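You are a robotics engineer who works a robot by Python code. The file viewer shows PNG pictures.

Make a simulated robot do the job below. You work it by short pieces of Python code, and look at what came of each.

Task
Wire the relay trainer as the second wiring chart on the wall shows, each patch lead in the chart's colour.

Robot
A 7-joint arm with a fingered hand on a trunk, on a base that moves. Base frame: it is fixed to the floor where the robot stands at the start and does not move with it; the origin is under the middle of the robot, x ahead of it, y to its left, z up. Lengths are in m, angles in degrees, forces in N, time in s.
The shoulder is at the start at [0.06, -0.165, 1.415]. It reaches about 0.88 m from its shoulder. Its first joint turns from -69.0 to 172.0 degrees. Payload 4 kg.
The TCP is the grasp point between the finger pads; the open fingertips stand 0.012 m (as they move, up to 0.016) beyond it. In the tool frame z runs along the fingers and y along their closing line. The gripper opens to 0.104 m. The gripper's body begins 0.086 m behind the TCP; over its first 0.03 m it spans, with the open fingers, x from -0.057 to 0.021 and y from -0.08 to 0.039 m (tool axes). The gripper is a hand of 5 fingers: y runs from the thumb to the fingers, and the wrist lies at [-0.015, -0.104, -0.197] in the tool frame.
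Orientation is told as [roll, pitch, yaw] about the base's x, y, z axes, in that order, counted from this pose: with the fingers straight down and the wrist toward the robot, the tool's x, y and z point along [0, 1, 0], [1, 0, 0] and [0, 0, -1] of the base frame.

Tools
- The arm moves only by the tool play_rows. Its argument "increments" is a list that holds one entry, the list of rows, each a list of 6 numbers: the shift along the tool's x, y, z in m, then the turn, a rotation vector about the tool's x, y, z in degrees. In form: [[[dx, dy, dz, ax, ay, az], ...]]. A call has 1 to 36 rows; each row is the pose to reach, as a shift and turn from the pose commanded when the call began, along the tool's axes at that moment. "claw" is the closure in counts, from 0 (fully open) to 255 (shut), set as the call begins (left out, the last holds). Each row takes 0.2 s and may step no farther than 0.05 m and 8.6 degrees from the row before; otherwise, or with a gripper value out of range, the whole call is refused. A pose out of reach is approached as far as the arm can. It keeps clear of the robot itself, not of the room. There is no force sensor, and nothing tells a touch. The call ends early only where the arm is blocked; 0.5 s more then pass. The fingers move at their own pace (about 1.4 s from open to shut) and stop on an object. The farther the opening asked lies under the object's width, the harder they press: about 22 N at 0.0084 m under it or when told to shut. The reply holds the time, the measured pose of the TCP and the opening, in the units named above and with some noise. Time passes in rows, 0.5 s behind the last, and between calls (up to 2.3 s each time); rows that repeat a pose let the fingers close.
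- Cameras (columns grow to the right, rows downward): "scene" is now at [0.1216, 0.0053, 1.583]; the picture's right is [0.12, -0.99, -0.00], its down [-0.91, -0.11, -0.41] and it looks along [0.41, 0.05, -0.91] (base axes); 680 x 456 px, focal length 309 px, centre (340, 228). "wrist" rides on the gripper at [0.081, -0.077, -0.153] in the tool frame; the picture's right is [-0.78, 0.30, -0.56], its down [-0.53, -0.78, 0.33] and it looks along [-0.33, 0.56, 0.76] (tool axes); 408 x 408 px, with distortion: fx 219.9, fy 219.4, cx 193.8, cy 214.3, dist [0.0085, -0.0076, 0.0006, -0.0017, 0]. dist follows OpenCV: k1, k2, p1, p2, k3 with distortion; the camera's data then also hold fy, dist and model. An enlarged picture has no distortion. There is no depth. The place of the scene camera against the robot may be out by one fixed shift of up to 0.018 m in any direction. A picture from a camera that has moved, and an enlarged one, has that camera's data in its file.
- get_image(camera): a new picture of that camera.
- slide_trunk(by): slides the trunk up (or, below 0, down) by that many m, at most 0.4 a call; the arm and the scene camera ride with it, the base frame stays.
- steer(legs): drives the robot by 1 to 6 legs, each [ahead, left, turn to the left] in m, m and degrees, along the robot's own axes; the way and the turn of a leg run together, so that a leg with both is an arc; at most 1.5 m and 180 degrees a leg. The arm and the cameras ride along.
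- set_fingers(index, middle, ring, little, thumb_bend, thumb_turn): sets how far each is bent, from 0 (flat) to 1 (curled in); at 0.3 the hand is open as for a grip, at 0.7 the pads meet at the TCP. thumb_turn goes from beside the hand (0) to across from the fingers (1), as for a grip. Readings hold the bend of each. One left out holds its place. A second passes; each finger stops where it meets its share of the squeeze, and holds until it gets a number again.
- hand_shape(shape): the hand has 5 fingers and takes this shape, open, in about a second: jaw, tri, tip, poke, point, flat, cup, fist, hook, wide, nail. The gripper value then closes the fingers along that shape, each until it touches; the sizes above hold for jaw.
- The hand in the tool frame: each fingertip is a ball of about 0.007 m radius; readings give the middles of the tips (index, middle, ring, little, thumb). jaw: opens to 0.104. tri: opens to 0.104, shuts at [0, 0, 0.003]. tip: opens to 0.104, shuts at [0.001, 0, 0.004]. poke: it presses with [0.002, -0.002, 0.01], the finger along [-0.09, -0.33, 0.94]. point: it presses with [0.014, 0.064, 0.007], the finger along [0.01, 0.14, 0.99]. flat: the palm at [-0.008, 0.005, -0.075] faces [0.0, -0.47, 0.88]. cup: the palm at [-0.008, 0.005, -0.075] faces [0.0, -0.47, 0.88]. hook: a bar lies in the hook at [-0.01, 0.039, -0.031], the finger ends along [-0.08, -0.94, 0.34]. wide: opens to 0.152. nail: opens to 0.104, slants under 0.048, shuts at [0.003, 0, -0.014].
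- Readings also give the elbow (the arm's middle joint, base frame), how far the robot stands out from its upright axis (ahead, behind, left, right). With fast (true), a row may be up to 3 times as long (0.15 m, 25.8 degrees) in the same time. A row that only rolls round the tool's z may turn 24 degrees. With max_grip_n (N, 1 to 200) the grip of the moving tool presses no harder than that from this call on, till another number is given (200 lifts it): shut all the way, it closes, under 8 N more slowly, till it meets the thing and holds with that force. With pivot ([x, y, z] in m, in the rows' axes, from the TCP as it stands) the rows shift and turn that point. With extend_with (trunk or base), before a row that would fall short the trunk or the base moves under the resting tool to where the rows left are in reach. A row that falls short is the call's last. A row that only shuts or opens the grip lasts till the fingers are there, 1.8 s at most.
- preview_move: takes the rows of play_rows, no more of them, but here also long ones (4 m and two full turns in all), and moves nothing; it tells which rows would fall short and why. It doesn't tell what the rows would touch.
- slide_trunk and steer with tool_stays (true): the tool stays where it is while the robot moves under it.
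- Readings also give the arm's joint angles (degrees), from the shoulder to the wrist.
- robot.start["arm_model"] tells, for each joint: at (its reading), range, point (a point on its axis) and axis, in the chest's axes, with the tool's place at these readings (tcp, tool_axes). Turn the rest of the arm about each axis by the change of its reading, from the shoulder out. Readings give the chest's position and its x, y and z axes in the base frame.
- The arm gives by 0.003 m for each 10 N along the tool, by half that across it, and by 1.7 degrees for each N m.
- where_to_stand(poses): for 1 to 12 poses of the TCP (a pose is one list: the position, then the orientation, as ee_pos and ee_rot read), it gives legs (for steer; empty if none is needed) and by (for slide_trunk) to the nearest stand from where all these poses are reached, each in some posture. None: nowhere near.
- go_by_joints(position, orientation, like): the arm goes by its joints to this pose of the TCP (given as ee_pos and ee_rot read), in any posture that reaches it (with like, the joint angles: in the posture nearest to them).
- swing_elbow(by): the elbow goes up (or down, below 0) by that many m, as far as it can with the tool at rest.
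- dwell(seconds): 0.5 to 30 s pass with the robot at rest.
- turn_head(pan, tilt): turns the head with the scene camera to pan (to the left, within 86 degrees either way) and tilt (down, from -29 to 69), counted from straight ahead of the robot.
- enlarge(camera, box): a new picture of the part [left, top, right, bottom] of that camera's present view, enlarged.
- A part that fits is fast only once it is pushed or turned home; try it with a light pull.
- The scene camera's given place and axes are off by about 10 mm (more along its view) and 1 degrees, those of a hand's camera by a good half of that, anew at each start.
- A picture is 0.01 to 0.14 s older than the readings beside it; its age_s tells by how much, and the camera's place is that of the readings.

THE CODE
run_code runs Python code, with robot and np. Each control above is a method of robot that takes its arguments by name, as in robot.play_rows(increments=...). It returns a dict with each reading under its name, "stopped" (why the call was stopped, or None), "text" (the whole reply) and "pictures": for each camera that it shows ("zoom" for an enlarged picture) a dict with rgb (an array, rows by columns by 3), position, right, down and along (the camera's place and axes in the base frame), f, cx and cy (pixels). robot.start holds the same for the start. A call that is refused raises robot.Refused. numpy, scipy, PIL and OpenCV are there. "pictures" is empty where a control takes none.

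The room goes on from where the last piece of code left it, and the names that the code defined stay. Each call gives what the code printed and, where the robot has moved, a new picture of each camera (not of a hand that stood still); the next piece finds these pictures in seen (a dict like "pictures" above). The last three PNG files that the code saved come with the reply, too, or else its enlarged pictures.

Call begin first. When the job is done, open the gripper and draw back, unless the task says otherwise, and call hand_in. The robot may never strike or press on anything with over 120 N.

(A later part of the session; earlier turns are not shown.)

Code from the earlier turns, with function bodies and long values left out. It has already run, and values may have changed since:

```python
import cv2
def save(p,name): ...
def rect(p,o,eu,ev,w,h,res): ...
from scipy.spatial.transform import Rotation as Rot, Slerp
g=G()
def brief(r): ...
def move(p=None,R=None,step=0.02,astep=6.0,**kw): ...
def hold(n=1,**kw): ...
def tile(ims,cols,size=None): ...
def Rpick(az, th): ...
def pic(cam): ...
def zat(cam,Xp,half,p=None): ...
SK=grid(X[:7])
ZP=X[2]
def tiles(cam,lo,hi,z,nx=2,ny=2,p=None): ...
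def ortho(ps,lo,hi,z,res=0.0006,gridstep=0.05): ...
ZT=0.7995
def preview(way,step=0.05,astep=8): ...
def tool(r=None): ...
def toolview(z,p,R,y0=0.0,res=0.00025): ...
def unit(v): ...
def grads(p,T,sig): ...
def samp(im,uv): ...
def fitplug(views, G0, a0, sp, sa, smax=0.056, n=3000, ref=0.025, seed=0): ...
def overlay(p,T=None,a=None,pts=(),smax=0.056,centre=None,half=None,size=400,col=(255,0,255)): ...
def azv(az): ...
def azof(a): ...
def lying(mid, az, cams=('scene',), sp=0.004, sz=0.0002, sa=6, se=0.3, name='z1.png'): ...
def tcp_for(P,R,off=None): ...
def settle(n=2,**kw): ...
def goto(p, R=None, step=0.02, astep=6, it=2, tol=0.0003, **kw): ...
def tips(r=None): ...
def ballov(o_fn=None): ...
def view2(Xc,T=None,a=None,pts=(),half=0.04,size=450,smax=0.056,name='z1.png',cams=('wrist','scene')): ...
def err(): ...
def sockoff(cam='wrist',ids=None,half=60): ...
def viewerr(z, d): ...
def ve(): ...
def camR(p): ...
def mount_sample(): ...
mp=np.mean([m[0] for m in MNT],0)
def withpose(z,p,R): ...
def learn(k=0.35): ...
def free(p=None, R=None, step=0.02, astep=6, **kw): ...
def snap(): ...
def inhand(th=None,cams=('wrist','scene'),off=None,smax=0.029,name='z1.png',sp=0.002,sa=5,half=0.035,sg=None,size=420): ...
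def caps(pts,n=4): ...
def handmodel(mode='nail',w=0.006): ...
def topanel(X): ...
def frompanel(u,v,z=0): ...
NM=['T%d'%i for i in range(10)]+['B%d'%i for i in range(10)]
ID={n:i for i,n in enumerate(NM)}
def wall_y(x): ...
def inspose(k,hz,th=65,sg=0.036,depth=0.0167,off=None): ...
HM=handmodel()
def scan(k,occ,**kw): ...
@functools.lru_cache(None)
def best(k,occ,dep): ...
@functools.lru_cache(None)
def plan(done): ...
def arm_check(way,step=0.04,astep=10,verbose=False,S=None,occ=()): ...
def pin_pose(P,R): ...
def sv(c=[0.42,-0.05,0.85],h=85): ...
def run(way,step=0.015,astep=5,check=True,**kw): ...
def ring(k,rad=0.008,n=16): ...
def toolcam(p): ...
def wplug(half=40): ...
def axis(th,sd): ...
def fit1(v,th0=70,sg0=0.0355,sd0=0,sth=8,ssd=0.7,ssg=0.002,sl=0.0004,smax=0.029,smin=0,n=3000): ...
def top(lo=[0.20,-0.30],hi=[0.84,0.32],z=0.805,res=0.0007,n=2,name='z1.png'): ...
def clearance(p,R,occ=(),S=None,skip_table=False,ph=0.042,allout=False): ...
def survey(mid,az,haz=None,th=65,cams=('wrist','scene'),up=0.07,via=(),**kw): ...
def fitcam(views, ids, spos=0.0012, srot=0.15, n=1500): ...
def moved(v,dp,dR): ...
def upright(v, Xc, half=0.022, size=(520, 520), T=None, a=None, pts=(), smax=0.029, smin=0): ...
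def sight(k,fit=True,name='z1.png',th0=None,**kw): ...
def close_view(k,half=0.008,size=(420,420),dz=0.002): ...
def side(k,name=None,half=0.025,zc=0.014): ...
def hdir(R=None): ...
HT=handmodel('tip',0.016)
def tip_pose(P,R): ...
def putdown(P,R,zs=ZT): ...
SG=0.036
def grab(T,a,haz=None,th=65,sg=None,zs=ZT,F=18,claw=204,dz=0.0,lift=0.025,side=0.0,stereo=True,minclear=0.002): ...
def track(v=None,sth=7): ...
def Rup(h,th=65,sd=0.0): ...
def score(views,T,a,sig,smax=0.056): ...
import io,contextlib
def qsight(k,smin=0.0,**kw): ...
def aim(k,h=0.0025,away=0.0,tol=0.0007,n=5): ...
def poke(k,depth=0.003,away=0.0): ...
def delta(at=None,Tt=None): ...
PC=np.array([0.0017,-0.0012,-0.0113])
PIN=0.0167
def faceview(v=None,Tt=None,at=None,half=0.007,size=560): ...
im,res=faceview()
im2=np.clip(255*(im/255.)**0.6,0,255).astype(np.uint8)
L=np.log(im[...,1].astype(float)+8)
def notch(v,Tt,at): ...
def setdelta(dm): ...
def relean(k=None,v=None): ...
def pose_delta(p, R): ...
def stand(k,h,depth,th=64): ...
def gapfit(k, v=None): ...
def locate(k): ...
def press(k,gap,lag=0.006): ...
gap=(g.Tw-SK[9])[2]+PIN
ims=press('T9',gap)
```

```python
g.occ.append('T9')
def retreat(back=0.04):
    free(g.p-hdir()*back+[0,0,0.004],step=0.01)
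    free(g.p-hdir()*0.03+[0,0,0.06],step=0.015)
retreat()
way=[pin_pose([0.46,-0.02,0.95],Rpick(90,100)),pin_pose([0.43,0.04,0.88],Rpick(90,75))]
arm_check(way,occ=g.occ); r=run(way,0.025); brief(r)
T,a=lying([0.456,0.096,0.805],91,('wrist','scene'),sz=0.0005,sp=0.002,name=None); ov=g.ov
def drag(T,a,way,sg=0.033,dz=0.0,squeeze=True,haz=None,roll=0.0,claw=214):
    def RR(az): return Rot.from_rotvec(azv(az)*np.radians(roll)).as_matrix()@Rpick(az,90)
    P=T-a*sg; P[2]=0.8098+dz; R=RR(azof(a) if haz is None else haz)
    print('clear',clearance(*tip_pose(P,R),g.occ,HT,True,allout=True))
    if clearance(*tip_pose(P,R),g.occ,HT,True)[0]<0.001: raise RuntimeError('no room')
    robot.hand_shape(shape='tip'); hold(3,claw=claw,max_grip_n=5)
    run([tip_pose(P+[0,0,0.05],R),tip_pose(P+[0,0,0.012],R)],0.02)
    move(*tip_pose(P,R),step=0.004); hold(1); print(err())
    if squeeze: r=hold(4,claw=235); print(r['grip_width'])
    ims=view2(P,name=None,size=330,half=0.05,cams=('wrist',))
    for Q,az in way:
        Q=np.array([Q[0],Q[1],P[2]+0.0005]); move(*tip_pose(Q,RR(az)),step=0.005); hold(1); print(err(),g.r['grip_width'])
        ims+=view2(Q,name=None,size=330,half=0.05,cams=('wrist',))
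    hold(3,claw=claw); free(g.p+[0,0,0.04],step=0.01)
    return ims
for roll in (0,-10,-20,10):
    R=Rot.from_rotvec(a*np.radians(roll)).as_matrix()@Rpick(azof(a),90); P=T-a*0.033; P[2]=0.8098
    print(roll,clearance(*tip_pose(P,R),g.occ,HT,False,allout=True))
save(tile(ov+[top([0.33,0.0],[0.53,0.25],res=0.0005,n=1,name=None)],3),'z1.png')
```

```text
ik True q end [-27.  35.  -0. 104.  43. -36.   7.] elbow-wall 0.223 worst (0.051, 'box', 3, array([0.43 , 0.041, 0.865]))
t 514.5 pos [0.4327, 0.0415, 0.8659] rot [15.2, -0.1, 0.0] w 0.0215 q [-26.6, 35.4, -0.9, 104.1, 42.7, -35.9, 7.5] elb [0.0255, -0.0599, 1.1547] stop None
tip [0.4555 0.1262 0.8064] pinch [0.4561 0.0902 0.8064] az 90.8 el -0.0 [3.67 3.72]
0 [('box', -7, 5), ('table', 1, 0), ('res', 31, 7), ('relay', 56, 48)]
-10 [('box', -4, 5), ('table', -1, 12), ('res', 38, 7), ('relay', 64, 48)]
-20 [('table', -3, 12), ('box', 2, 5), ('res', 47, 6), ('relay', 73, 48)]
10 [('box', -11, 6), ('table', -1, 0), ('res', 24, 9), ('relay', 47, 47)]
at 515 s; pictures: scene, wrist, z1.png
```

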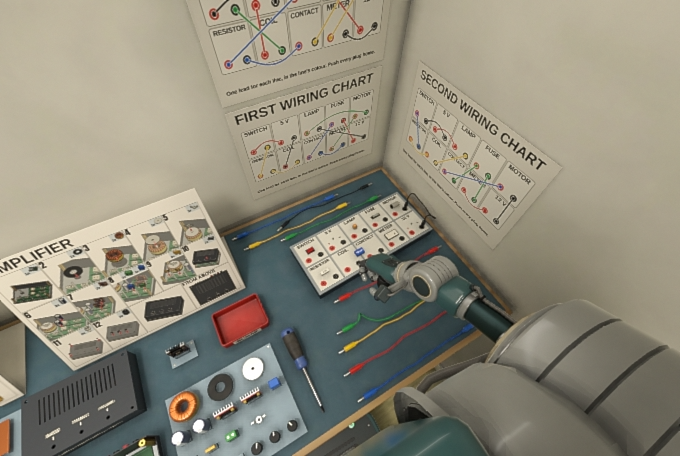

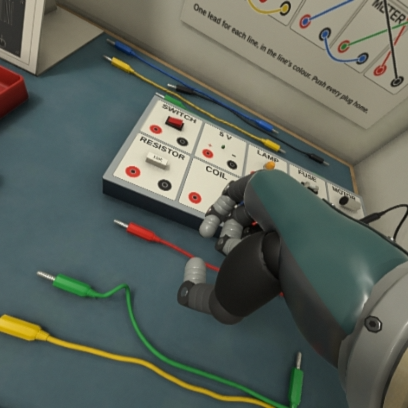

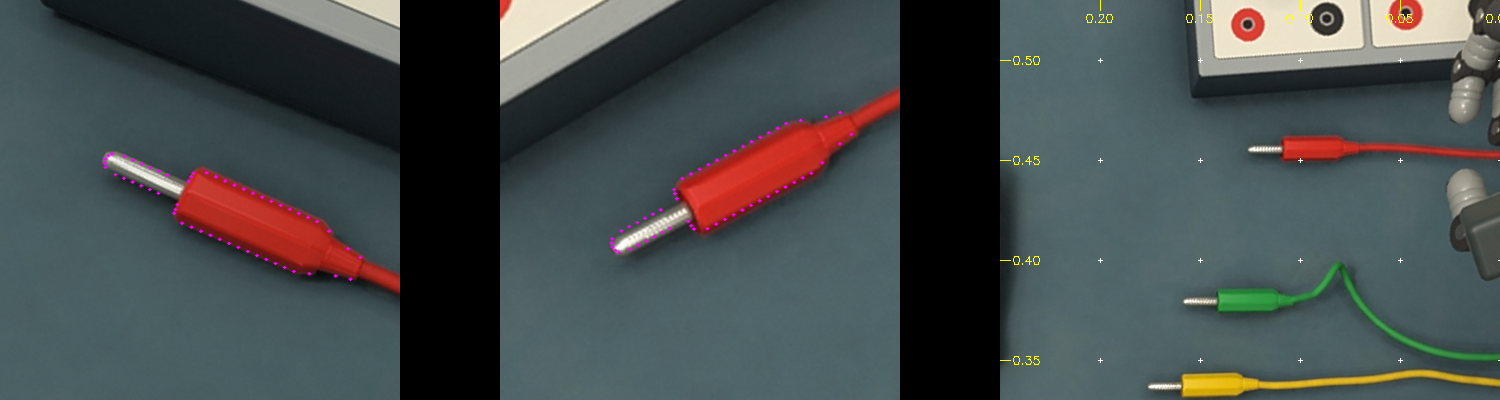

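```python
T,a=survey([0.287,0.157,0.805],91,via=[pin_pose([0.36,0.09,0.90],Rpick(90,70))])
```

```text
ik True q end [-54.  37.  -4. 113.  51. -13.   1.] elbow-wall 0.227 worst (0.065, 'box', 3, array([0.408, 0.058, 0.872]))
t 517.7 pos [0.2622, 0.1121, 0.86] rot [25.0, 0.0, 1.1] w 0.0215 q [-53.5, 37.8, -4.8, 112.9, 50.5, -12.6, 2.7] elb [-0.0749, -0.069, 1.2366] stop None
tip [0.286  0.1889 0.8056] pinch [0.2872 0.153  0.8057] az 92.0 el -0.2 [1.61 4.31]
at 518 s; pictures: scene, wrist, z1.png
```

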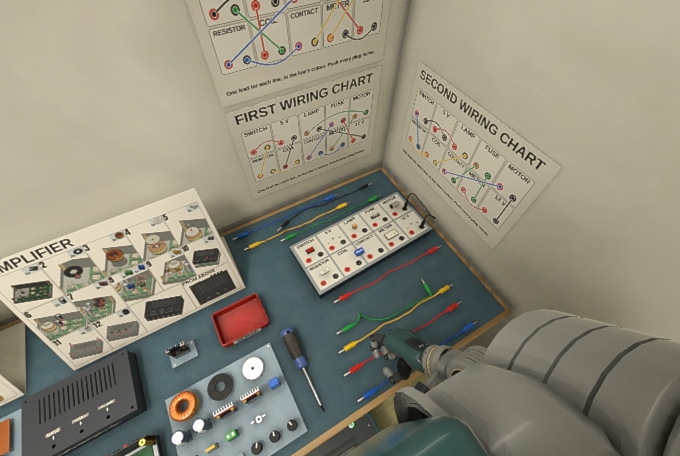

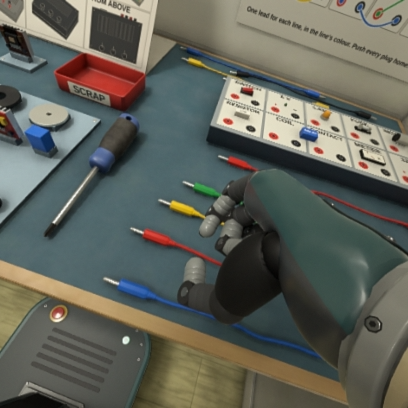

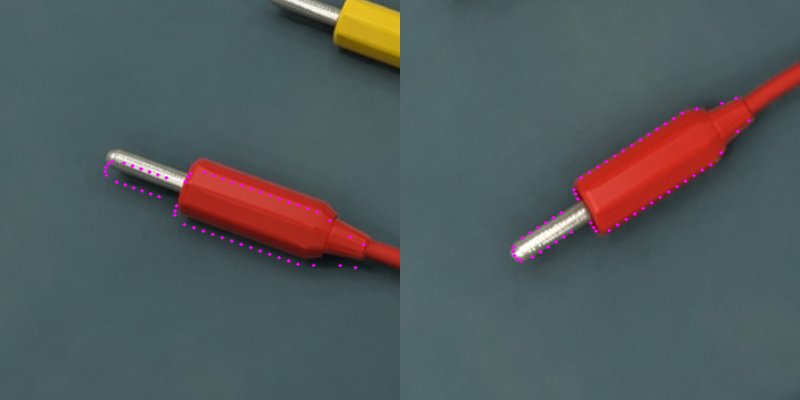

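```python
def grab(T,a,dyaw=1.5,th=65,sg=None,zs=ZT,F=18,claw=204,dz=0.0,lift=0.025,side=0.0,stereo=False,minclear=0.002,haz=None,recentre=True):
    sg=sg or SG
    def target(T,a):
        R=Rpick(azof(a)+dyaw if haz is None else haz,th); P=T-a*sg+R[:,1]*(0.0012+side); P[2]=zs+0.0080+dz; return P,R
    P,R=target(T,a)
    cl=clearance(*pin_pose(P,R),g.occ,handmodel(w=0.104*(1-claw/255)),True,allout=True); print('clear',cl)
    if cl[0][1]<minclear*1000: raise RuntimeError('no room')
    run([pin_pose(P+[0,0,0.035],R)],0.02,claw=claw,max_grip_n=5)
    free(*pin_pose(P+[0,0,0.006],R),step=0.01)
    ims=[]
    if recentre:
        v=zat('wrist',T-a*0.028,45); pm,Rm=tool()
        v=withpose(v,0.5*(pm+g.p),g.R); n=np.cross([0,0,1],a); G0=T-a*0.03; G0[2]=zs+0.0058
        T2,a2,sc=fitplug([v],G0,a,np.stack([a*0.002,n*0.002,[0,0,0.0001]],1),np.stack([n*0.04,np.array([0,0,0.003])],1),smax=0.042,ref=0.030)
        ims.append(overlay(v,T2,a2,smax=0.042,half=0.035,size=300))
        T2=T2+0.5*(g.p-pm)
        P2,R2=target(T2,a2); print('recentre',((P2-P)*1000).round(1),'az %.1f'%azof(a2),sc)
        if sc[0]>1.5 and np.linalg.norm(P2-P)<0.005:
            P,R=P2,R2; move(*pin_pose(P+[0,0,0.005],R))
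    move(*pin_pose(P,R),step=0.003); hold(1); print('down',err())
    r=hold(1,claw=255,max_grip_n=5); r=hold(3); print('shut',err(),r['grip_width'])
    r=move(g.p+[0,0,0.012],step=0.006); r=hold(4,claw=255,max_grip_n=10); r=hold(4,claw=255,max_grip_n=F)
    r=move(g.p+[0,0,lift-0.012],step=0.007); r=hold(1); learn(); print('width',r['grip_width'],r['fingertips'][0],r['fingertips'][4])
    v=wplug(40); g.Tt,g.at=fit1(v,th,sg,sth=1.5,ssd=5,sl=0.001)
    g.sd=float(np.degrees(np.arcsin(g.at[1]))); g.Gt=g.Tt-g.at*0.025
    ims.append(overlay(v,g.Tt,g.at,smax=0.029,half=0.035,size=300))
    if stereo:
        k=(g.Tt,g.at,g.Gt); inhand(name=None,size=300); ims.append(g.ov[1]); g.st=(g.Tt,g.at); g.Tt,g.at,g.Gt=k
    save(tile(ims,3),'z1.png')
T,a=lying([0.2872,0.159,0.8053],92,('wrist',),sz=0.0001,sp=0.002,name=None)
grab(T,a,stereo=True)
```

```text
tip [0.2888 0.1896 0.8053] pinch [0.2899 0.1536 0.8053] az 91.6 el 0.0 [3.85]
clear [('driver', 89, 3), ('box', 131, 7), ('parts', 144, 0), ('res', 181, 7)]
recentre [-0.9 -0.9  0. ] az 91.7 [4.]
down (array([-1.1, -0.1,  1.4]), array([-0.,  0., -0.]))
shut (array([-1. , -0.2,  1.3]), array([ 0. , -0.1, -0. ])) 0.0063
width 0.0043 [0.004, 0.0073, -0.012] [0.0025, -0.0128, -0.0157]
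theta 64.6 side -2.8 sg 0.0357 dy 0.0007 score 4.14 tip [ 0.0339 -0.0022  0.004 ]
tip [0.2827 0.1889 0.833 ] axis [-0.1075  0.9939  0.0239] | tool tip [ 0.0374 -0.0047 -0.0006] theta 66.4 side -3.0 pinch at 0.0371 off axis [ 0.0004 -0.0022 -0.0012] [4.08 3.8 ]
at 528 s; pictures: scene, wrist, z1.png
```

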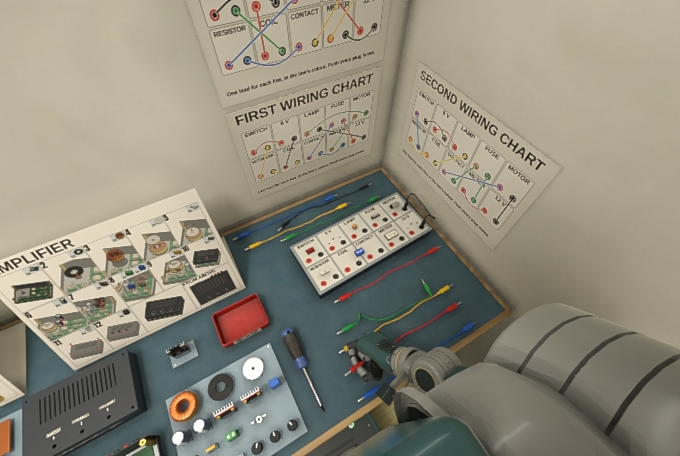

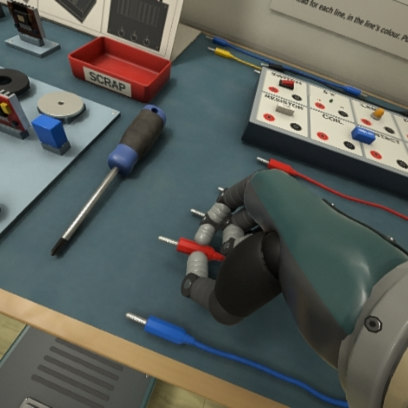

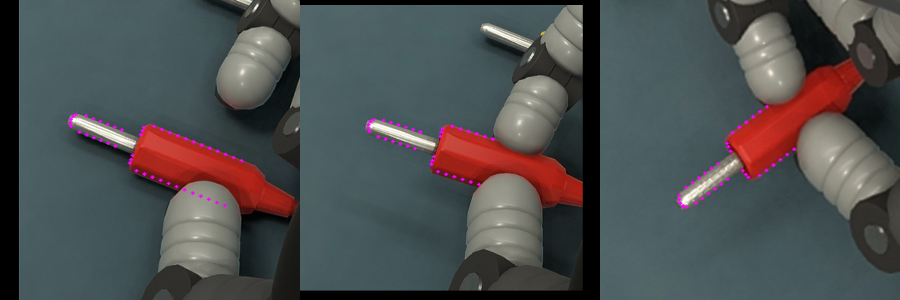

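```python
print([(h,clearance(*inspose('B8',h,depth=0.009),g.occ,HM)[:2]) for h in (-40,-50,-60,-70,-80)])
R=Rup(-60,65,g.sd*0.5)
way=[pin_pose([0.30,0.12,0.90],Rpick(90,75)),pin_pose([0.34,0.04,1.0],Rpick(90,115)),pin_pose([0.39,0.0,1.045],R)]
arm_check(way,occ=g.occ); r=run(way,0.015); brief(r)
r=robot.dwell(seconds=4); g.r=r
ims=[]
way=[pin_pose([0.40,-0.01,1.02],R),pin_pose([0.40,-0.045,0.995],R),pin_pose([0.405,-0.11,0.96],R),pin_pose([0.41,-0.17,0.925],R)]
arm_check(way,occ=g.occ); r=run(way,0.008); sv([0.42,-0.07,0.83],60); brief(r); track()
save(tile(ims,2),'z1.png')
```

```text
[(-40, (0.01498983436783034, 'meter')), (-50, (0.015884955372219605, 'meter')), (-60, (0.01643883776383738, 'meter')), (-70, (0.017855695432443, 'meter')), (-80, (0.017950596259737113, 'box'))]
ik True q end [-48.  15.   4. 134. -46. -31.  -8.] elbow-wall 0.292 worst (0.0568, 'table', 0, array([0.295, 0.138, 0.852]))
t 534.7 pos [0.3961, -0.011, 1.0424] rot [-64.9, -1.8, 30.3] w 0.0047 q [-48.3, 21.0, 1.2, 134.2, -50.7, -34.7, -0.4] elb [-0.0958, 0.0149, 1.1877] stop None
ik True q end [-35.  17.  23.  97. -62.   1.  16.] elbow-wall 0.302 worst (0.0879, 'wall', 15, array([ 0.418, -0.182,  0.922]))
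t 545.2 pos [0.4192, -0.1811, 0.9203] rot [-65.2, -1.3, 29.9] w 0.0047 q [-34.3, 16.9, 23.0, 97.5, -58.3, 0.5, 12.4] elb [-0.035, 0.0314, 1.136] stop None
theta 73.6 side -2.7 sg 0.0356 dy -0.0004 score 4.35 tip [ 0.0358 -0.0033 -0.0013]
at 545 s; pictures: scene, wrist, z1.png
```

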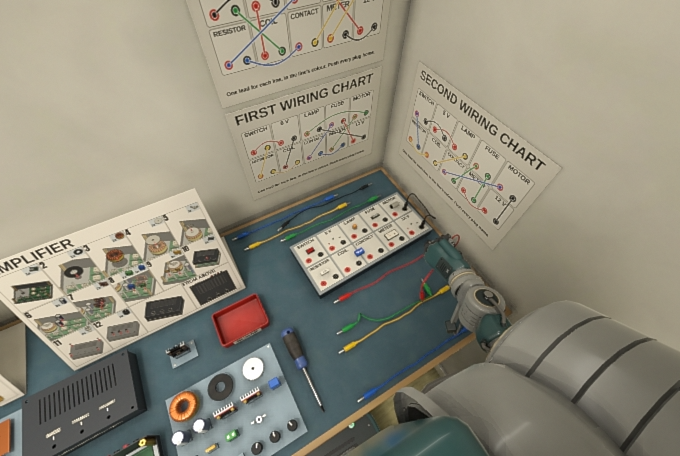

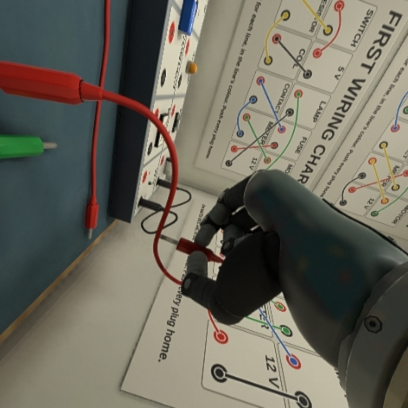

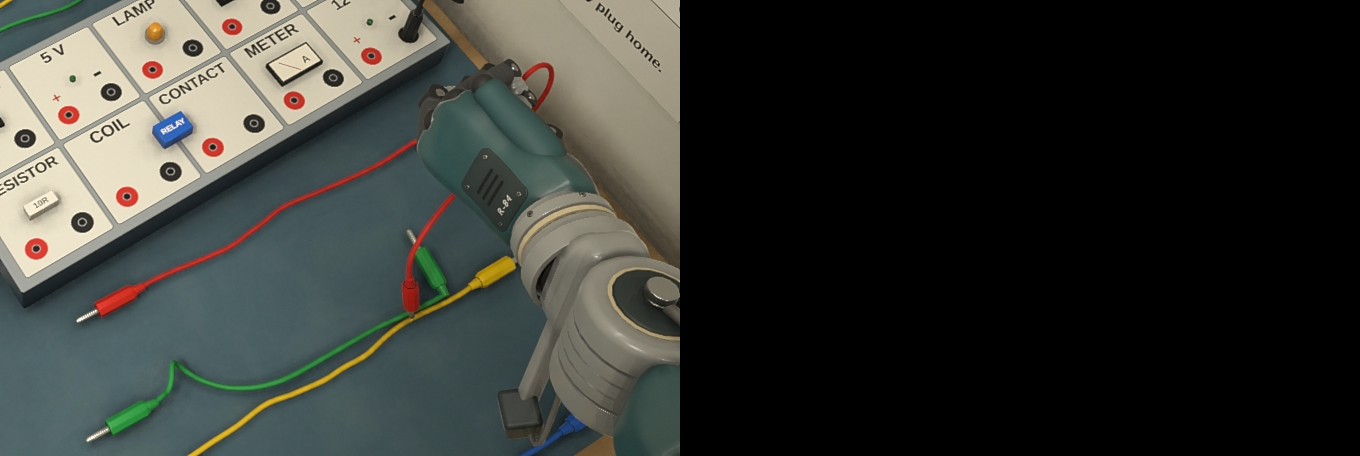

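```python
way=[pin_pose([0.39,-0.10,1.0],R),pin_pose([0.40,-0.07,1.045],R),pin_pose([0.45,0.03,1.045],R)]
arm_check(way,occ=g.occ); r=run(way,0.01); r=robot.dwell(seconds=4); g.r=r
ims=[]
way=[pin_pose([0.45,0.02,1.01],R),pin_pose([0.45,-0.02,0.985],R),pin_pose([0.45,-0.07,0.955],R)]
r=run(way,0.008); sv([0.42,-0.03,0.83],60); brief(r)
save(tile(ims,2),'z1.png')
```

```text
ik True q end [-32.  26. -10. 130. -46. -48.  -5.] elbow-wall 0.247 worst (0.1116, 'wall', 15, array([ 0.411, -0.158,  0.946]))
t 560.8 pos [0.4584, -0.0813, 0.9502] rot [-65.2, -1.4, 29.8] w 0.0047 q [-34.0, 25.2, 2.4, 109.6, -55.7, -25.5, 13.0] elb [-0.0228, -0.0062, 1.1493] stop None
at 561 s; pictures: scene, wrist, z1.png
```

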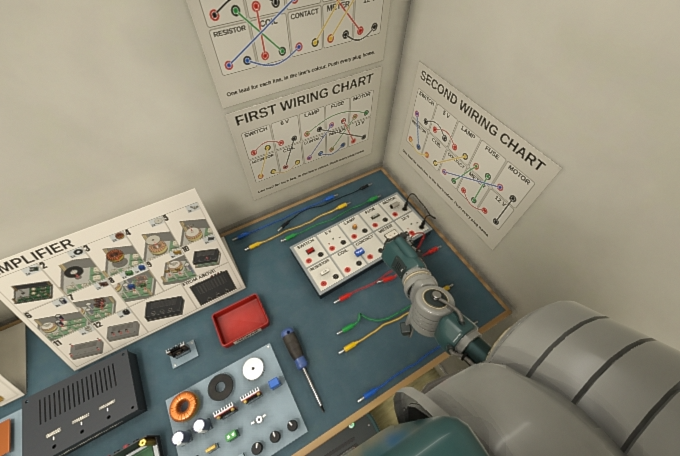

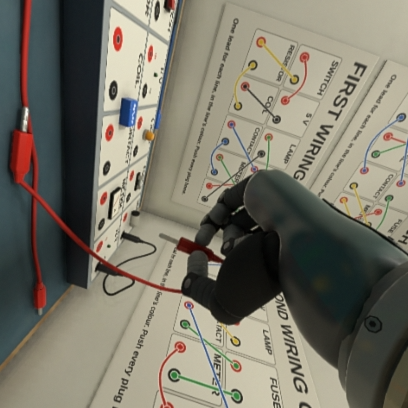

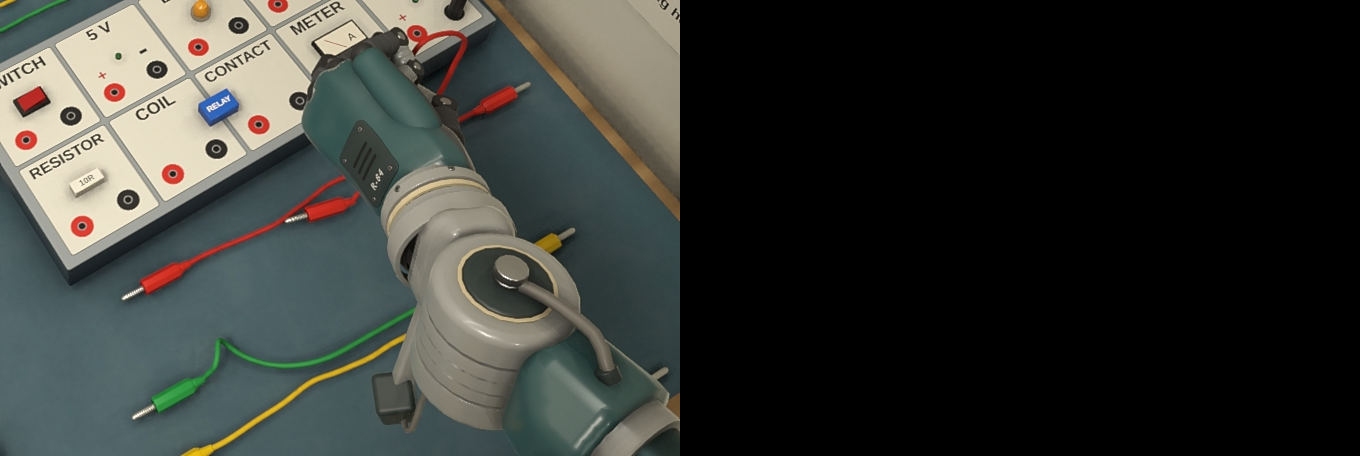

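```python
way=[pin_pose([0.445,-0.02,1.0],R),pin_pose([0.44,0.0,1.045],R),pin_pose([0.417,0.025,1.045],R)]
r=run(way,0.008); r=robot.dwell(seconds=4); g.r=r
ims=[]
way=[pin_pose([0.417,0.015,1.01],R),pin_pose([0.417,-0.025,0.985],R),pin_pose([0.417,-0.075,0.955],R),pin_pose([0.42,-0.13,0.925],R)]
r=run(way,0.008); sv([0.42,-0.03,0.83],60); brief(r)
way=[pin_pose(SK[18]+[-0.04,0.01,0.075],R),pin_pose(SK[18]+[0,0,0.056],R)]
arm_check(way,occ=g.occ); r=run(way,0.008); sv([0.45,-0.08,0.83],60); brief(r); track()
save(tile(ims,2),'z1.png')
```

```text
t 576.7 pos [0.4283, -0.1424, 0.9199] rot [-64.8, -1.3, 30.1] w 0.004 q [-36.3, 22.4, 12.3, 101.0, -71.8, -11.7, 29.9] elb [-0.0381, 0.0061, 1.148] stop None
ik True q end [-14.  24.  11.  79. -75.  -4.  31.] elbow-wall 0.267 worst (0.0267, 'B9', 12, array([ 0.536, -0.185,  0.887]))
t 581.4 pos [0.5356, -0.184, 0.89] rot [-64.8, -1.3, 30.1] w 0.0038 q [-15.2, 26.1, 8.0, 80.2, -69.7, -7.2, 28.0] elb [0.0699, -0.0127, 1.1167] stop None
theta 80.6 side -2.0 sg 0.0361 dy -0.0009 score 4.28 tip [ 0.0373 -0.0033 -0.0054]
at 582 s; pictures: scene, wrist, z1.png
```

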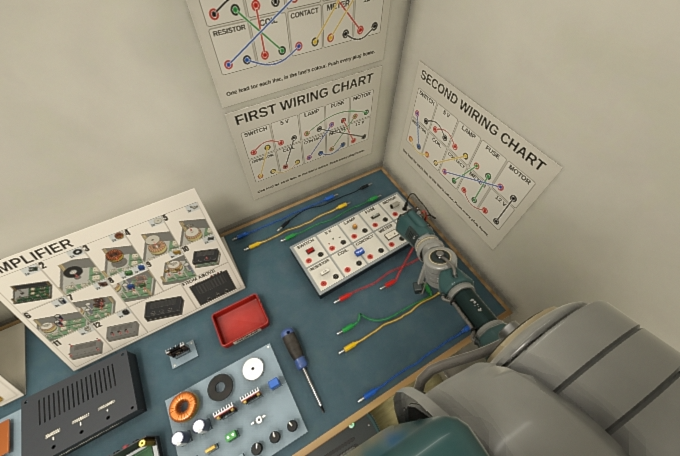

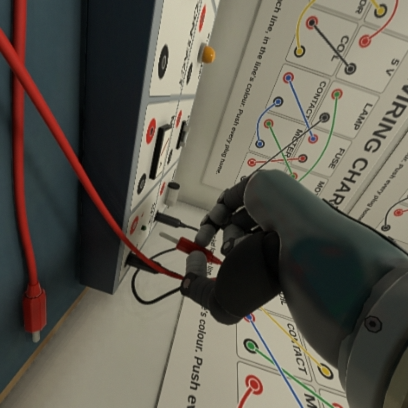

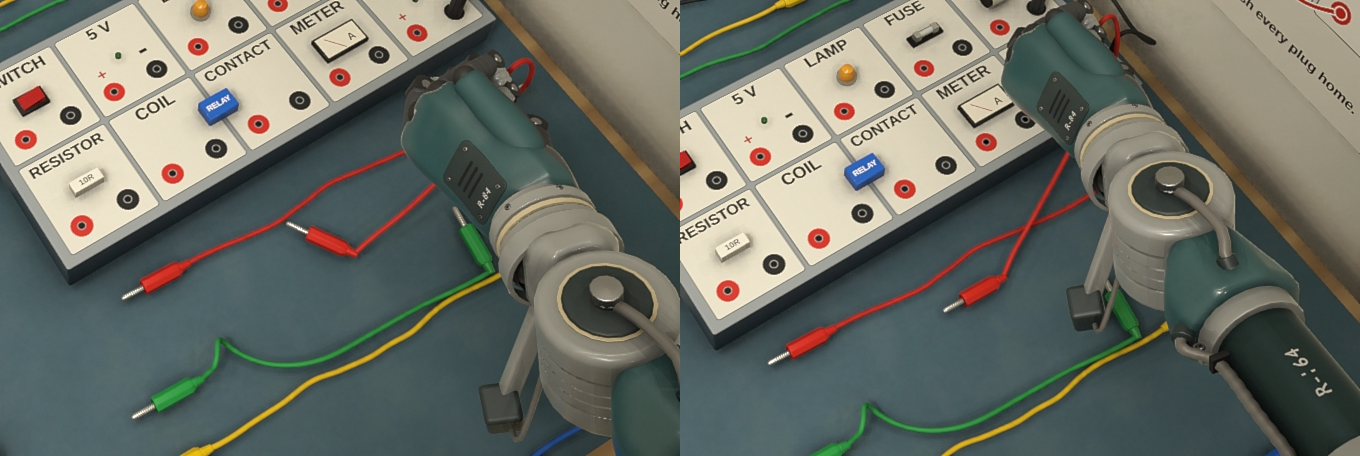

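```python
def look(k,**kw):
    qsight(k,**kw)
    if not kw.get('smin'): relean(k)
def aim(k,h=0.0025,away=0.0,tol=0.0007,n=5):
    S=SK[ID[k]]
    for i in range(n):
        e=S+[0,0,h]+g.dv*away-g.Tw
        if abs(e@g.sv)<tol and abs(e@g.dv)<tol*1.2 and abs(e[2])<0.0013: return True
        move(g.p+e*(1.0 if np.linalg.norm(e)>0.002 else 0.7),step=0.005); hold(1); look(k)
    return False
def enter(k,tries=3,away=0.0,first=True):
    g.ims=[]
    if first: look(k); aim(k,0.008,n=1)
    for t in range(tries):
        aim(k,away=away)
        if t==0: g.ims+=[cv2.resize(g.im,(330,330)),cv2.resize(g.face,(330,330))]
        d=poke(k,0.0026,away); g.ims.append(cv2.resize(close_view(k),(330,330)))
        if d>0.0013: print('IN'); relean(k); return True
        up=-d; print('miss, up %.1f'%(up*1000))
        away+=-0.0024 if up>0.00045 else 0.0024
        move(g.p+[0,0,0.005],step=0.003); hold(1); look(k)
    return False
ok=enter('B8',1); save(tile(g.ims,4),'z1.png')
```

```text
B8 tip: away -7.0 right -0.4 up 23.1 | th 80.7 sg 36.1 | tilt away -14.5 right -6.3 | lag 0.8 |  4.13
  lean: model 13.3 seen 3.1 -> th 80.7 sd -2.8 away -7.0
  B8 tip: away 1.2 right -0.7 up 7.3 | th 80.4 sg 36.1 | tilt away -14.2 right -6.2 | lag 0.2 |  3.97
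  lean: model 12.9 seen 3.8 -> th 80.4 sd -2.8 away 1.2
  B8 tip: away -0.6 right -0.2 up 2.0 | th 81.3 sg 36.1 | tilt away -15.0 right -6.5 | lag -0.6 |  4.07
  lean: model 13.9 seen 3.9 -> th 81.3 sd -2.8 away -0.6
  B8 tip: away 1.7 right 0.0 up 1.1 | th 78.9 sg 33.7 | tilt away -12.9 right -4.9 | lag 1.4 |  4.69
miss, up 1.1
  B8 tip: away 0.1 right -0.9 up 3.1 | th 81.6 sg 34.9 | tilt away -15.2 right -6.5 | lag -0.9 |  3.65
  lean: model 14.6 seen 4.5 -> th 81.6 sd -2.8 away 0.1
at 587 s; pictures: scene, wrist, z1.png
```

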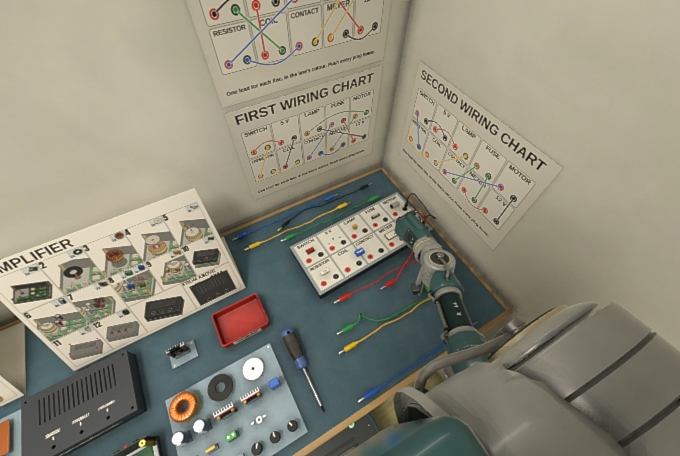

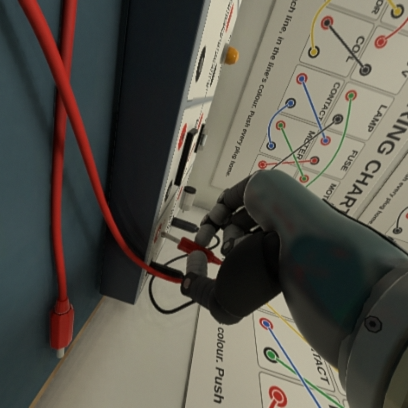

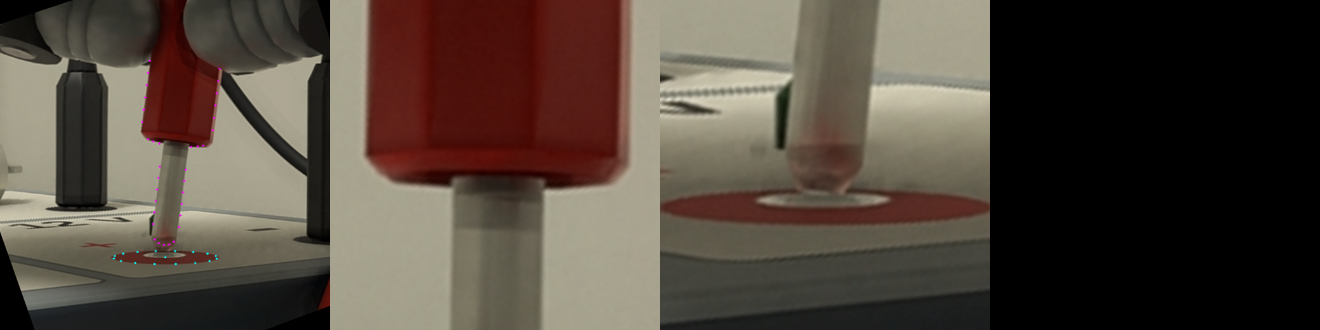

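```python
def relean(k=None,v=None):
    v=v or toolcam(g.v); dm,ys=notch(v,g.Tt,g.at); d0=delta()
    if dm is not None and 0.5<dm<25 and abs(dm-d0)<15:
        setdelta(dm)
        if k: g.Tw=g.tp+g.tR@g.Tt; g.aw=g.tR@g.at
    print('     lean: model %.1f seen %s -> th %.1f sd %.1f'%(d0,None if dm is None else round(dm,1),np.degrees(np.arctan2(g.at[0],g.at[2])),g.sd), ('away %.1f'%(1000*(g.Tw-SK[ID[k]])@g.dv)) if k else '')
    return dm
look('B8')
ok=enter('B8',2,first=False); save(tile(g.ims,4),'z1.png')
```

```text
B8 tip: away 0.1 right -0.9 up 3.1 | th 81.7 sg 35.0 | tilt away -15.2 right -6.6 | lag -0.9 |  3.71
     lean: model 14.6 seen 4.5 -> th 72.7 sd 2.2 away 6.1
  B8 tip: away -1.6 right 1.0 up 2.9 | th 73.5 sg 35.1 | tilt away -5.8 right -7.6 | lag -0.1 |  4.25
     lean: model 4.9 seen 4.8 -> th 73.3 sd 2.8 away -1.5
  B8 tip: away 0.6 right 0.8 up 2.6 | th 72.3 sg 35.2 | tilt away -4.5 right -7.7 | lag 0.0 |  4.19
     lean: model 3.5 seen 4.8 -> th 73.5 sd 2.9 away -0.2
  B8 tip: away 1.1 right -0.3 up 2.2 | th 71.8 sg 35.3 | tilt away -4.0 right -7.6 | lag -0.1 |  4.03
     lean: model 2.9 seen 4.8 -> th 73.4 sd 2.9 away 0.0
  B8 tip: away 1.1 right -0.7 up -1.8 | th 71.7 sg 35.1 | tilt away -4.2 right -6.9 | lag 0.6 |  4.42
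IN
     lean: model 3.2 seen 5.3 -> th 73.6 sd 1.9 away -0.2
at 591 s; pictures: scene, wrist, z1.png
```

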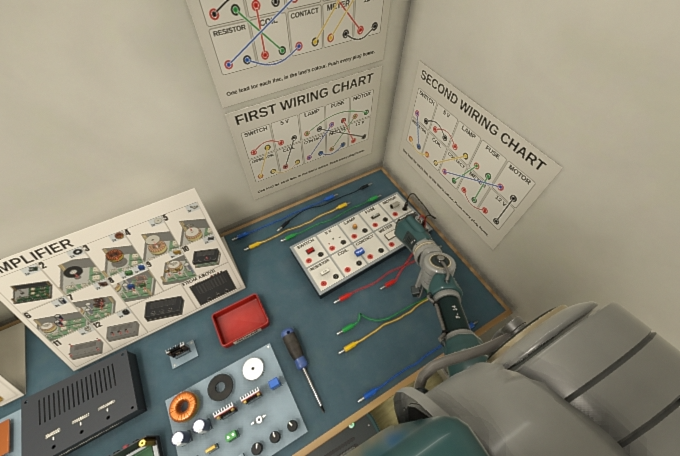

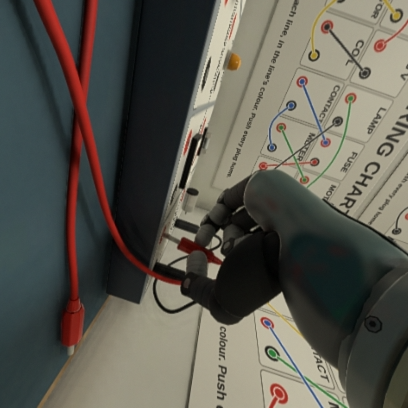

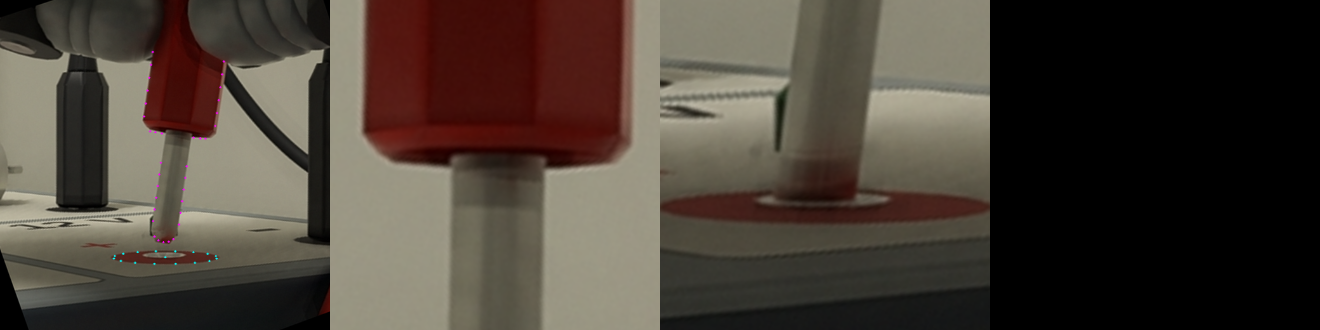

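```python
def seat(k,h,th=65,depth=0.010,lag=0.006):
    stand(k,h,0.0045,th)
    d=(SK[ID[k]]-g.Tw)[2]
    move(g.p+[0,0,-(depth-d)-0.0008],step=0.0015,tol=0.012); hold(1); qsight(k,smin=0.0125,sth=2)
    ims=[cv2.resize(g.im,(400,400))]
    gap=(g.Tw-SK[ID[k]])[2]+PIN; print('  gap %.1f'%(gap*1000))
    if gap>0.0105:
        save(tile(ims,1),'z1.png'); raise RuntimeError('not deep enough')
    pi=press(k,gap,lag); ims+=[pi[1],pi[2],pi[3]]
    g.occ.append(k); save(tile(ims,4,(330,330)),'z1.png')
seat('B8',-60)
```

```text
clear [('meter', 19, 6), ('box', 21, 0), ('B9', 24, 12), ('led2', 28, 0)]
  B8 tip: away -1.7 right 0.0 up -4.9 | th 66.0 sg 34.3 | tilt away -0.4 right -1.3 | lag -0.5 |  5.03
  B8 tip: away -1.0 right -0.0 up -9.5 | th 66.2 sg 33.9 | tilt away -1.0 right -0.5 | lag 0.5 |  5.46
  gap 7.2
  press start offset [ 0.9  0.6 -0.5]
  pressed (array([-0.2,  0.7,  7.7]), array([-0.2, -0.5,  0.1]))
at 607 s; pictures: scene, wrist, z1.png
```

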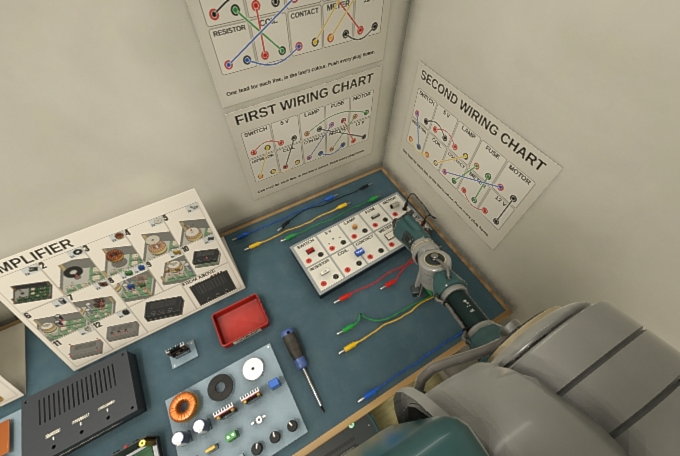

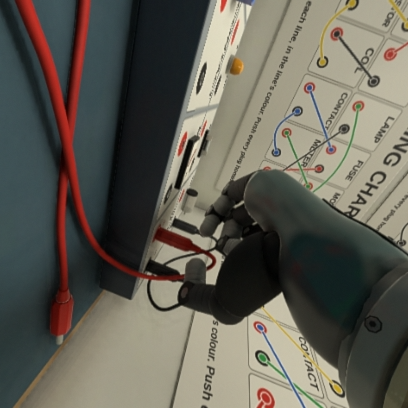

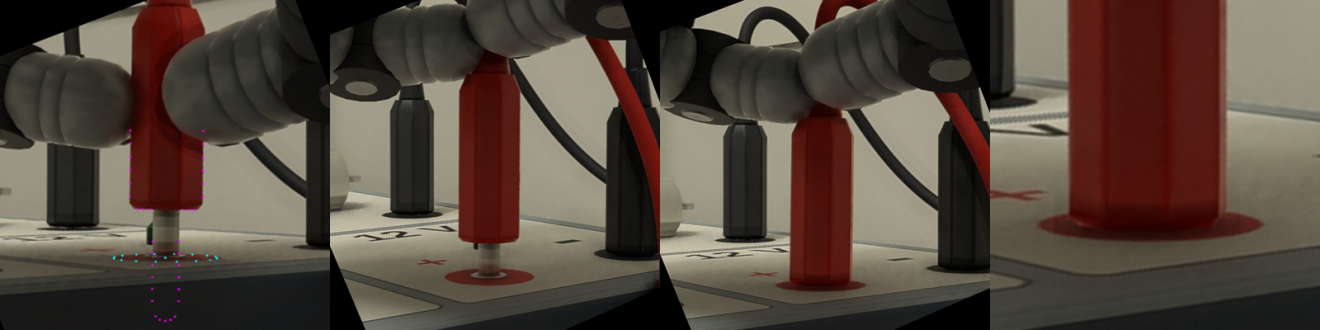

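```python
retreat()
way=[pin_pose([0.43,-0.07,0.94],Rpick(90,100))]; arm_check(way,occ=g.occ); run(way,0.025)
T,a=survey([0.425,-0.028,0.805],90,sp=0.006,sa=12)
HZ3=list(range(-95,11,5)); CL2={}
for k in NM:
    for h in HZ3:
        p,R_=inspose(k,h,depth=0.009,sg=0.035,th=64); C=p+HM[:,:3]@R_.T
        base=clearance(p,R_,(),HM)[0]; cam=p+R_@mp; v=[];w=[];s_=[]
        for j in NM:
            s=SK[ID[j]]; dh=np.hypot(C[:,0]-s[0],C[:,1]-s[1])
            rig=(np.hypot(np.maximum(dh-0.0045,0),np.maximum(C[:,2]-s[2]-0.031,0))-HM[:,3]).min()
            soft=(np.hypot(dh,np.maximum(C[:,2]-s[2]-0.055,0))-0.002-HM[:,3]).min()
            d=(SK[ID[k]]-cam)[:2]; L=np.linalg.norm(d); d=d/L; q=(s-cam)[:2]; t=q@d
            los=(abs(q[0]*d[1]-q[1]*d[0])-0.0058)*L/t if 0.01<t<L-0.01 else 1
            v.append(rig if j!=k else 1); w.append(los if j!=k else 1); s_.append(soft if j!=k else 1)
        CL2[k,h]=(base,np.array(v),np.array(w),np.array(s_))
def opts(k,occ):
    ids=[ID[j] for j in occ]; o=[]
    for h in HZ3:
        b,v,w,s_=CL2[k,h]; c=min(b,v[ids].min()); l=w[ids].min(); so=s_[ids].min()
        cost=max(0,0.008-c)**2*1e6+max(0,0.008-l)**2*0.5e6+max(0,0.002-so)*300+abs(h+55)*0.01
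        o.append((round(cost,1),h,round(c*1000),min(99,round(l*1000)),min(99,round(so*1000))))
    return sorted(o)
def evalo(order):
    occ=list(g.occ); tot=0
    for k in order.split():
        o=opts(k,occ)[0]; tot+=o[0]; print(k,o[1:],end='; '); occ.append(k)
    print('\n total',round(tot))
evalo('B6 B4 T8 B7 T7 B5 T6 B3 T5 T4 T2 T3 T1 B2 B0 B1 T0')
evalo('B6 T8 B4 T7 B7 T6 B5 T5 B3 T4 T2 T3 T1 B2 B0 T0 B1')
evalo('B4 T8 B7 T7 B6 B5 T6 B3 T5 T4 T2 T3 T1 B2 B0 B1 T0')
evalo('B7 T7 B6 B5 T6 B4 T8 B3 T5 T4 T2 T3 T1 B2 B0 B1 T0')
```

```text
ik True q end [-33.  47.   6. 113.  20. -44.  22.] elbow-wall 0.175 worst (0.0909, 'B8', 0, array([ 0.493, -0.116,  0.934]))
ik True q end [ 13.  77. -77.  85.  44.  18.  55.] elbow-wall 0.095 worst (0.057, 'wall', 69, array([ 0.4  , -0.07 ,  0.861]))
t 617.3 pos [0.4011, -0.0703, 0.8592] rot [25.0, -0.2, -0.2] w 0.0221 q [-30.8, 45.3, 6.7, 85.7, 98.3, -34.2, -35.3] elb [0.0263, -0.1045, 1.1989] stop None
tip [ 0.4307 -0.0045  0.8059] pinch [ 0.432  -0.0405  0.8059] az 92.2 el -0.0 [3.71 3.45]
B6 (-55, 11, 99, 61); B4 (-30, 9, 99, 46); T8 (-55, 9, 32, 6); B7 (-70, 10, 23, 4); T7 (-70, 8, 38, 12); B5 (-70, 13, 23, 4); T6 (-70, 8, 10, 4); B3 (-55, 12, 99, 26); T5 (-30, 7, 11, -7); T4 (-70, 8, 53, 12); T2 (-55, 14, 94, 36); T3 (-70, 7, 23, 4); T1 (-55, 8, 99, 26); B2 (-55, 16, 99, 26); B0 (-55, 17, 99, 61); B1 (-70, 10, 23, 4); T0 (-55, 12, 61, 10); 
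 total 6
B6 (-55, 11, 99, 61); T8 (-55, 9, 32, 6); B4 (-30, 9, 99, 46); T7 (-70, 8, 38, 12); B7 (-70, 10, 23, 4); T6 (-55, 10, 32, 6); B5 (-70, 13, 23, 4); T5 (-30, 7, 11, -7); B3 (-55, 12, 99, 26); T4 (-70, 8, 53, 12); T2 (-55, 14, 94, 36); T3 (-70, 7, 23, 4); T1 (-55, 8, 99, 26); B2 (-55, 16, 99, 26); B0 (-55, 17, 99, 61); T0 (-55, 12, 61, 10); B1 (-70, 10, 23, 4); 
 total 6
B4 (-30, 9, 99, 99); T8 (-55, 9, 61, 10); B7 (-55, 10, 99, 26); T7 (-55, 9, 61, 10); B6 (-35, 10, 76, 11); B5 (-70, 13, 23, 4); T6 (-70, 8, 10, 4); B3 (-55, 12, 99, 26); T5 (-30, 7, 11, -7); T4 (-70, 8, 53, 12); T2 (-55, 14, 94, 36); T3 (-70, 7, 23, 4); T1 (-55, 8, 99, 26); B2 (-55, 16, 99, 26); B0 (-55, 17, 99, 61); B1 (-70, 10, 23, 4); T0 (-55, 12, 61, 10); 
 total 6
B7 (-55, 10, 99, 26); T7 (-55, 9, 61, 10); B6 (-55, 11, 99, 26); B5 (-55, 11, 99, 26); T6 (-70, 8, 53, 12); B4 (-30, 9, 99, 16); T8 (-70, 5, 10, -15); B3 (-55, 12, 99, 26); T5 (-30, 7, 11, -7); T4 (-70, 8, 53, 12); T2 (-55, 14, 94, 36); T3 (-70, 7, 23, 4); T1 (-55, 8, 99, 26); B2 (-55, 16, 99, 26); B0 (-55, 17, 99, 61); B1 (-70, 10, 23, 4); T0 (-55, 12, 61, 10); 
 total 18
at 617 s; pictures: scene, wrist, z1.png
```

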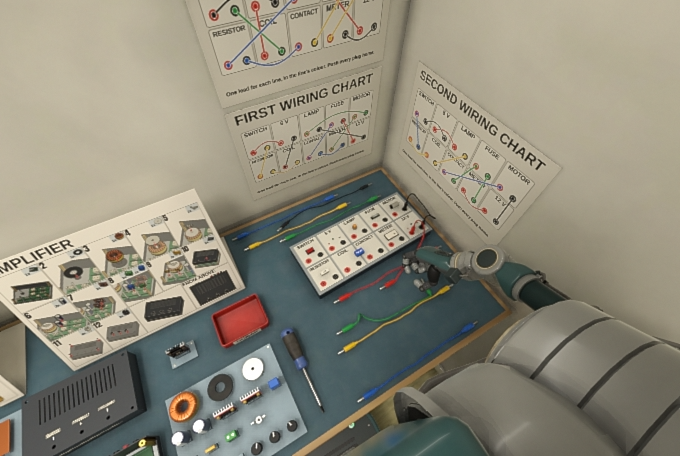

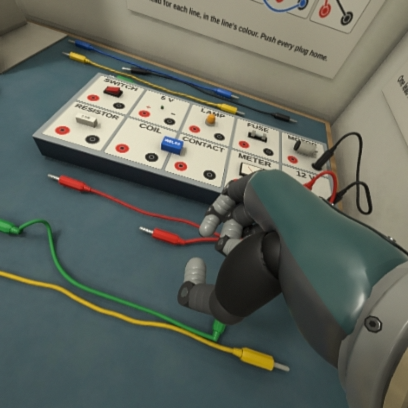

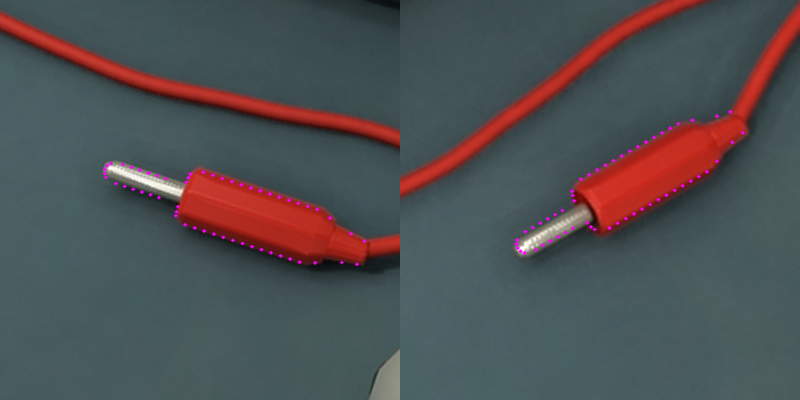

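```python
grab(T,a,th=66,dyaw=3)
print(opts('B6',g.occ)[:3],[o for o in opts('B6',g.occ) if o[1]<=-80])
if g.r['grip_width']>0.002:
    R=Rup(-85,65,g.sd*0.5)
    way=[pin_pose([0.435,-0.045,0.88],Rpick(92,75)),pin_pose([0.45,-0.05,0.925],Rpick(92,115)),pin_pose([0.47,-0.06,0.925],R),pin_pose(SK[16]+[-0.015,0.01,0.07],R),pin_pose(SK[16]+[0,0,0.056],R)]
    arm_check(way,occ=g.occ); r=run(way,0.01); brief(r); track()
```

```text
clear [('box', 3, 7), ('relay', 52, 7), ('meter', 57, 46), ('B8', 67, 46)]
recentre [ 1.6 -0.3  0. ] az 92.7 [4.13]
down (array([ 1.4, -0.7,  0.8]), array([-0.2,  0.2, -0.2]))
shut (array([ 1.9, -0.3,  2.5]), array([-0.1, -0.1, -0.1])) 0.0037
width 0.0009 [0.006, 0.0058, -0.0121] [0.0038, -0.0145, -0.0146]
theta 66.5 side -1.4 sg 0.0395 dy -0.0016 score 4.25 tip [ 0.0379 -0.0038  0.0044]
[(0.0, -55, 11, 99, 61), (0.1, -70, 10, 99, 66), (0.1, -65, 10, 99, 65)] [(0.2, -80, 9, 99, 68), (0.3, -85, 9, 99, 69), (0.4, -95, 9, 99, 67), (0.4, -90, 9, 99, 68)]
at 628 s; pictures: scene, wrist, z1.png
```

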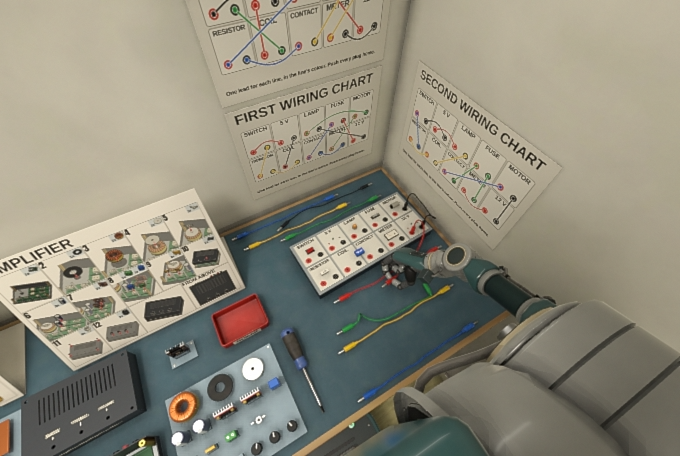

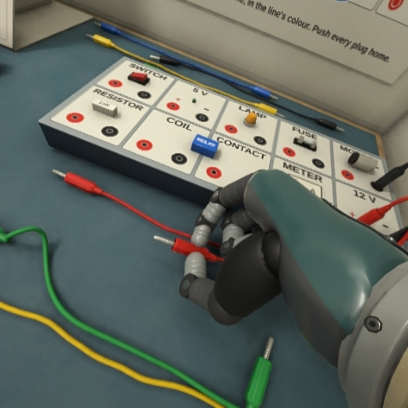

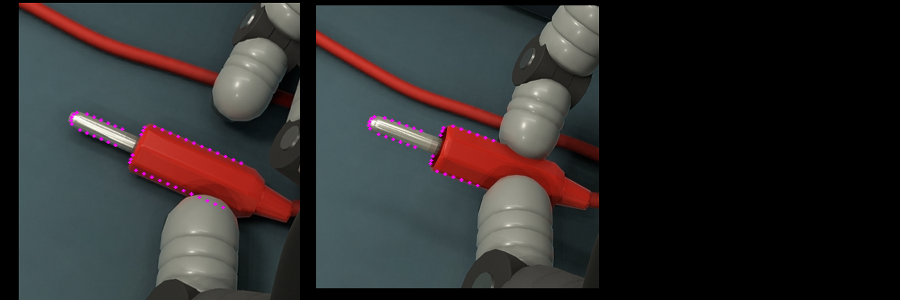

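```python
putdown([0.416,-0.055],Rpick(92,78))
r=free(*pin_pose([0.40,-0.09,0.865],Rpick(92,66)))
T,a=lying([0.416,-0.048,0.8053],95,('wrist','scene'),sz=0.0005,sp=0.004,sa=10)
```

```text
tip [ 0.401  -0.0181  0.807 ] pinch [ 0.4112 -0.0526  0.8069] az 106.5 el 0.1 [3.93 4.12]
at 634 s; pictures: scene, wrist, z1.png
```

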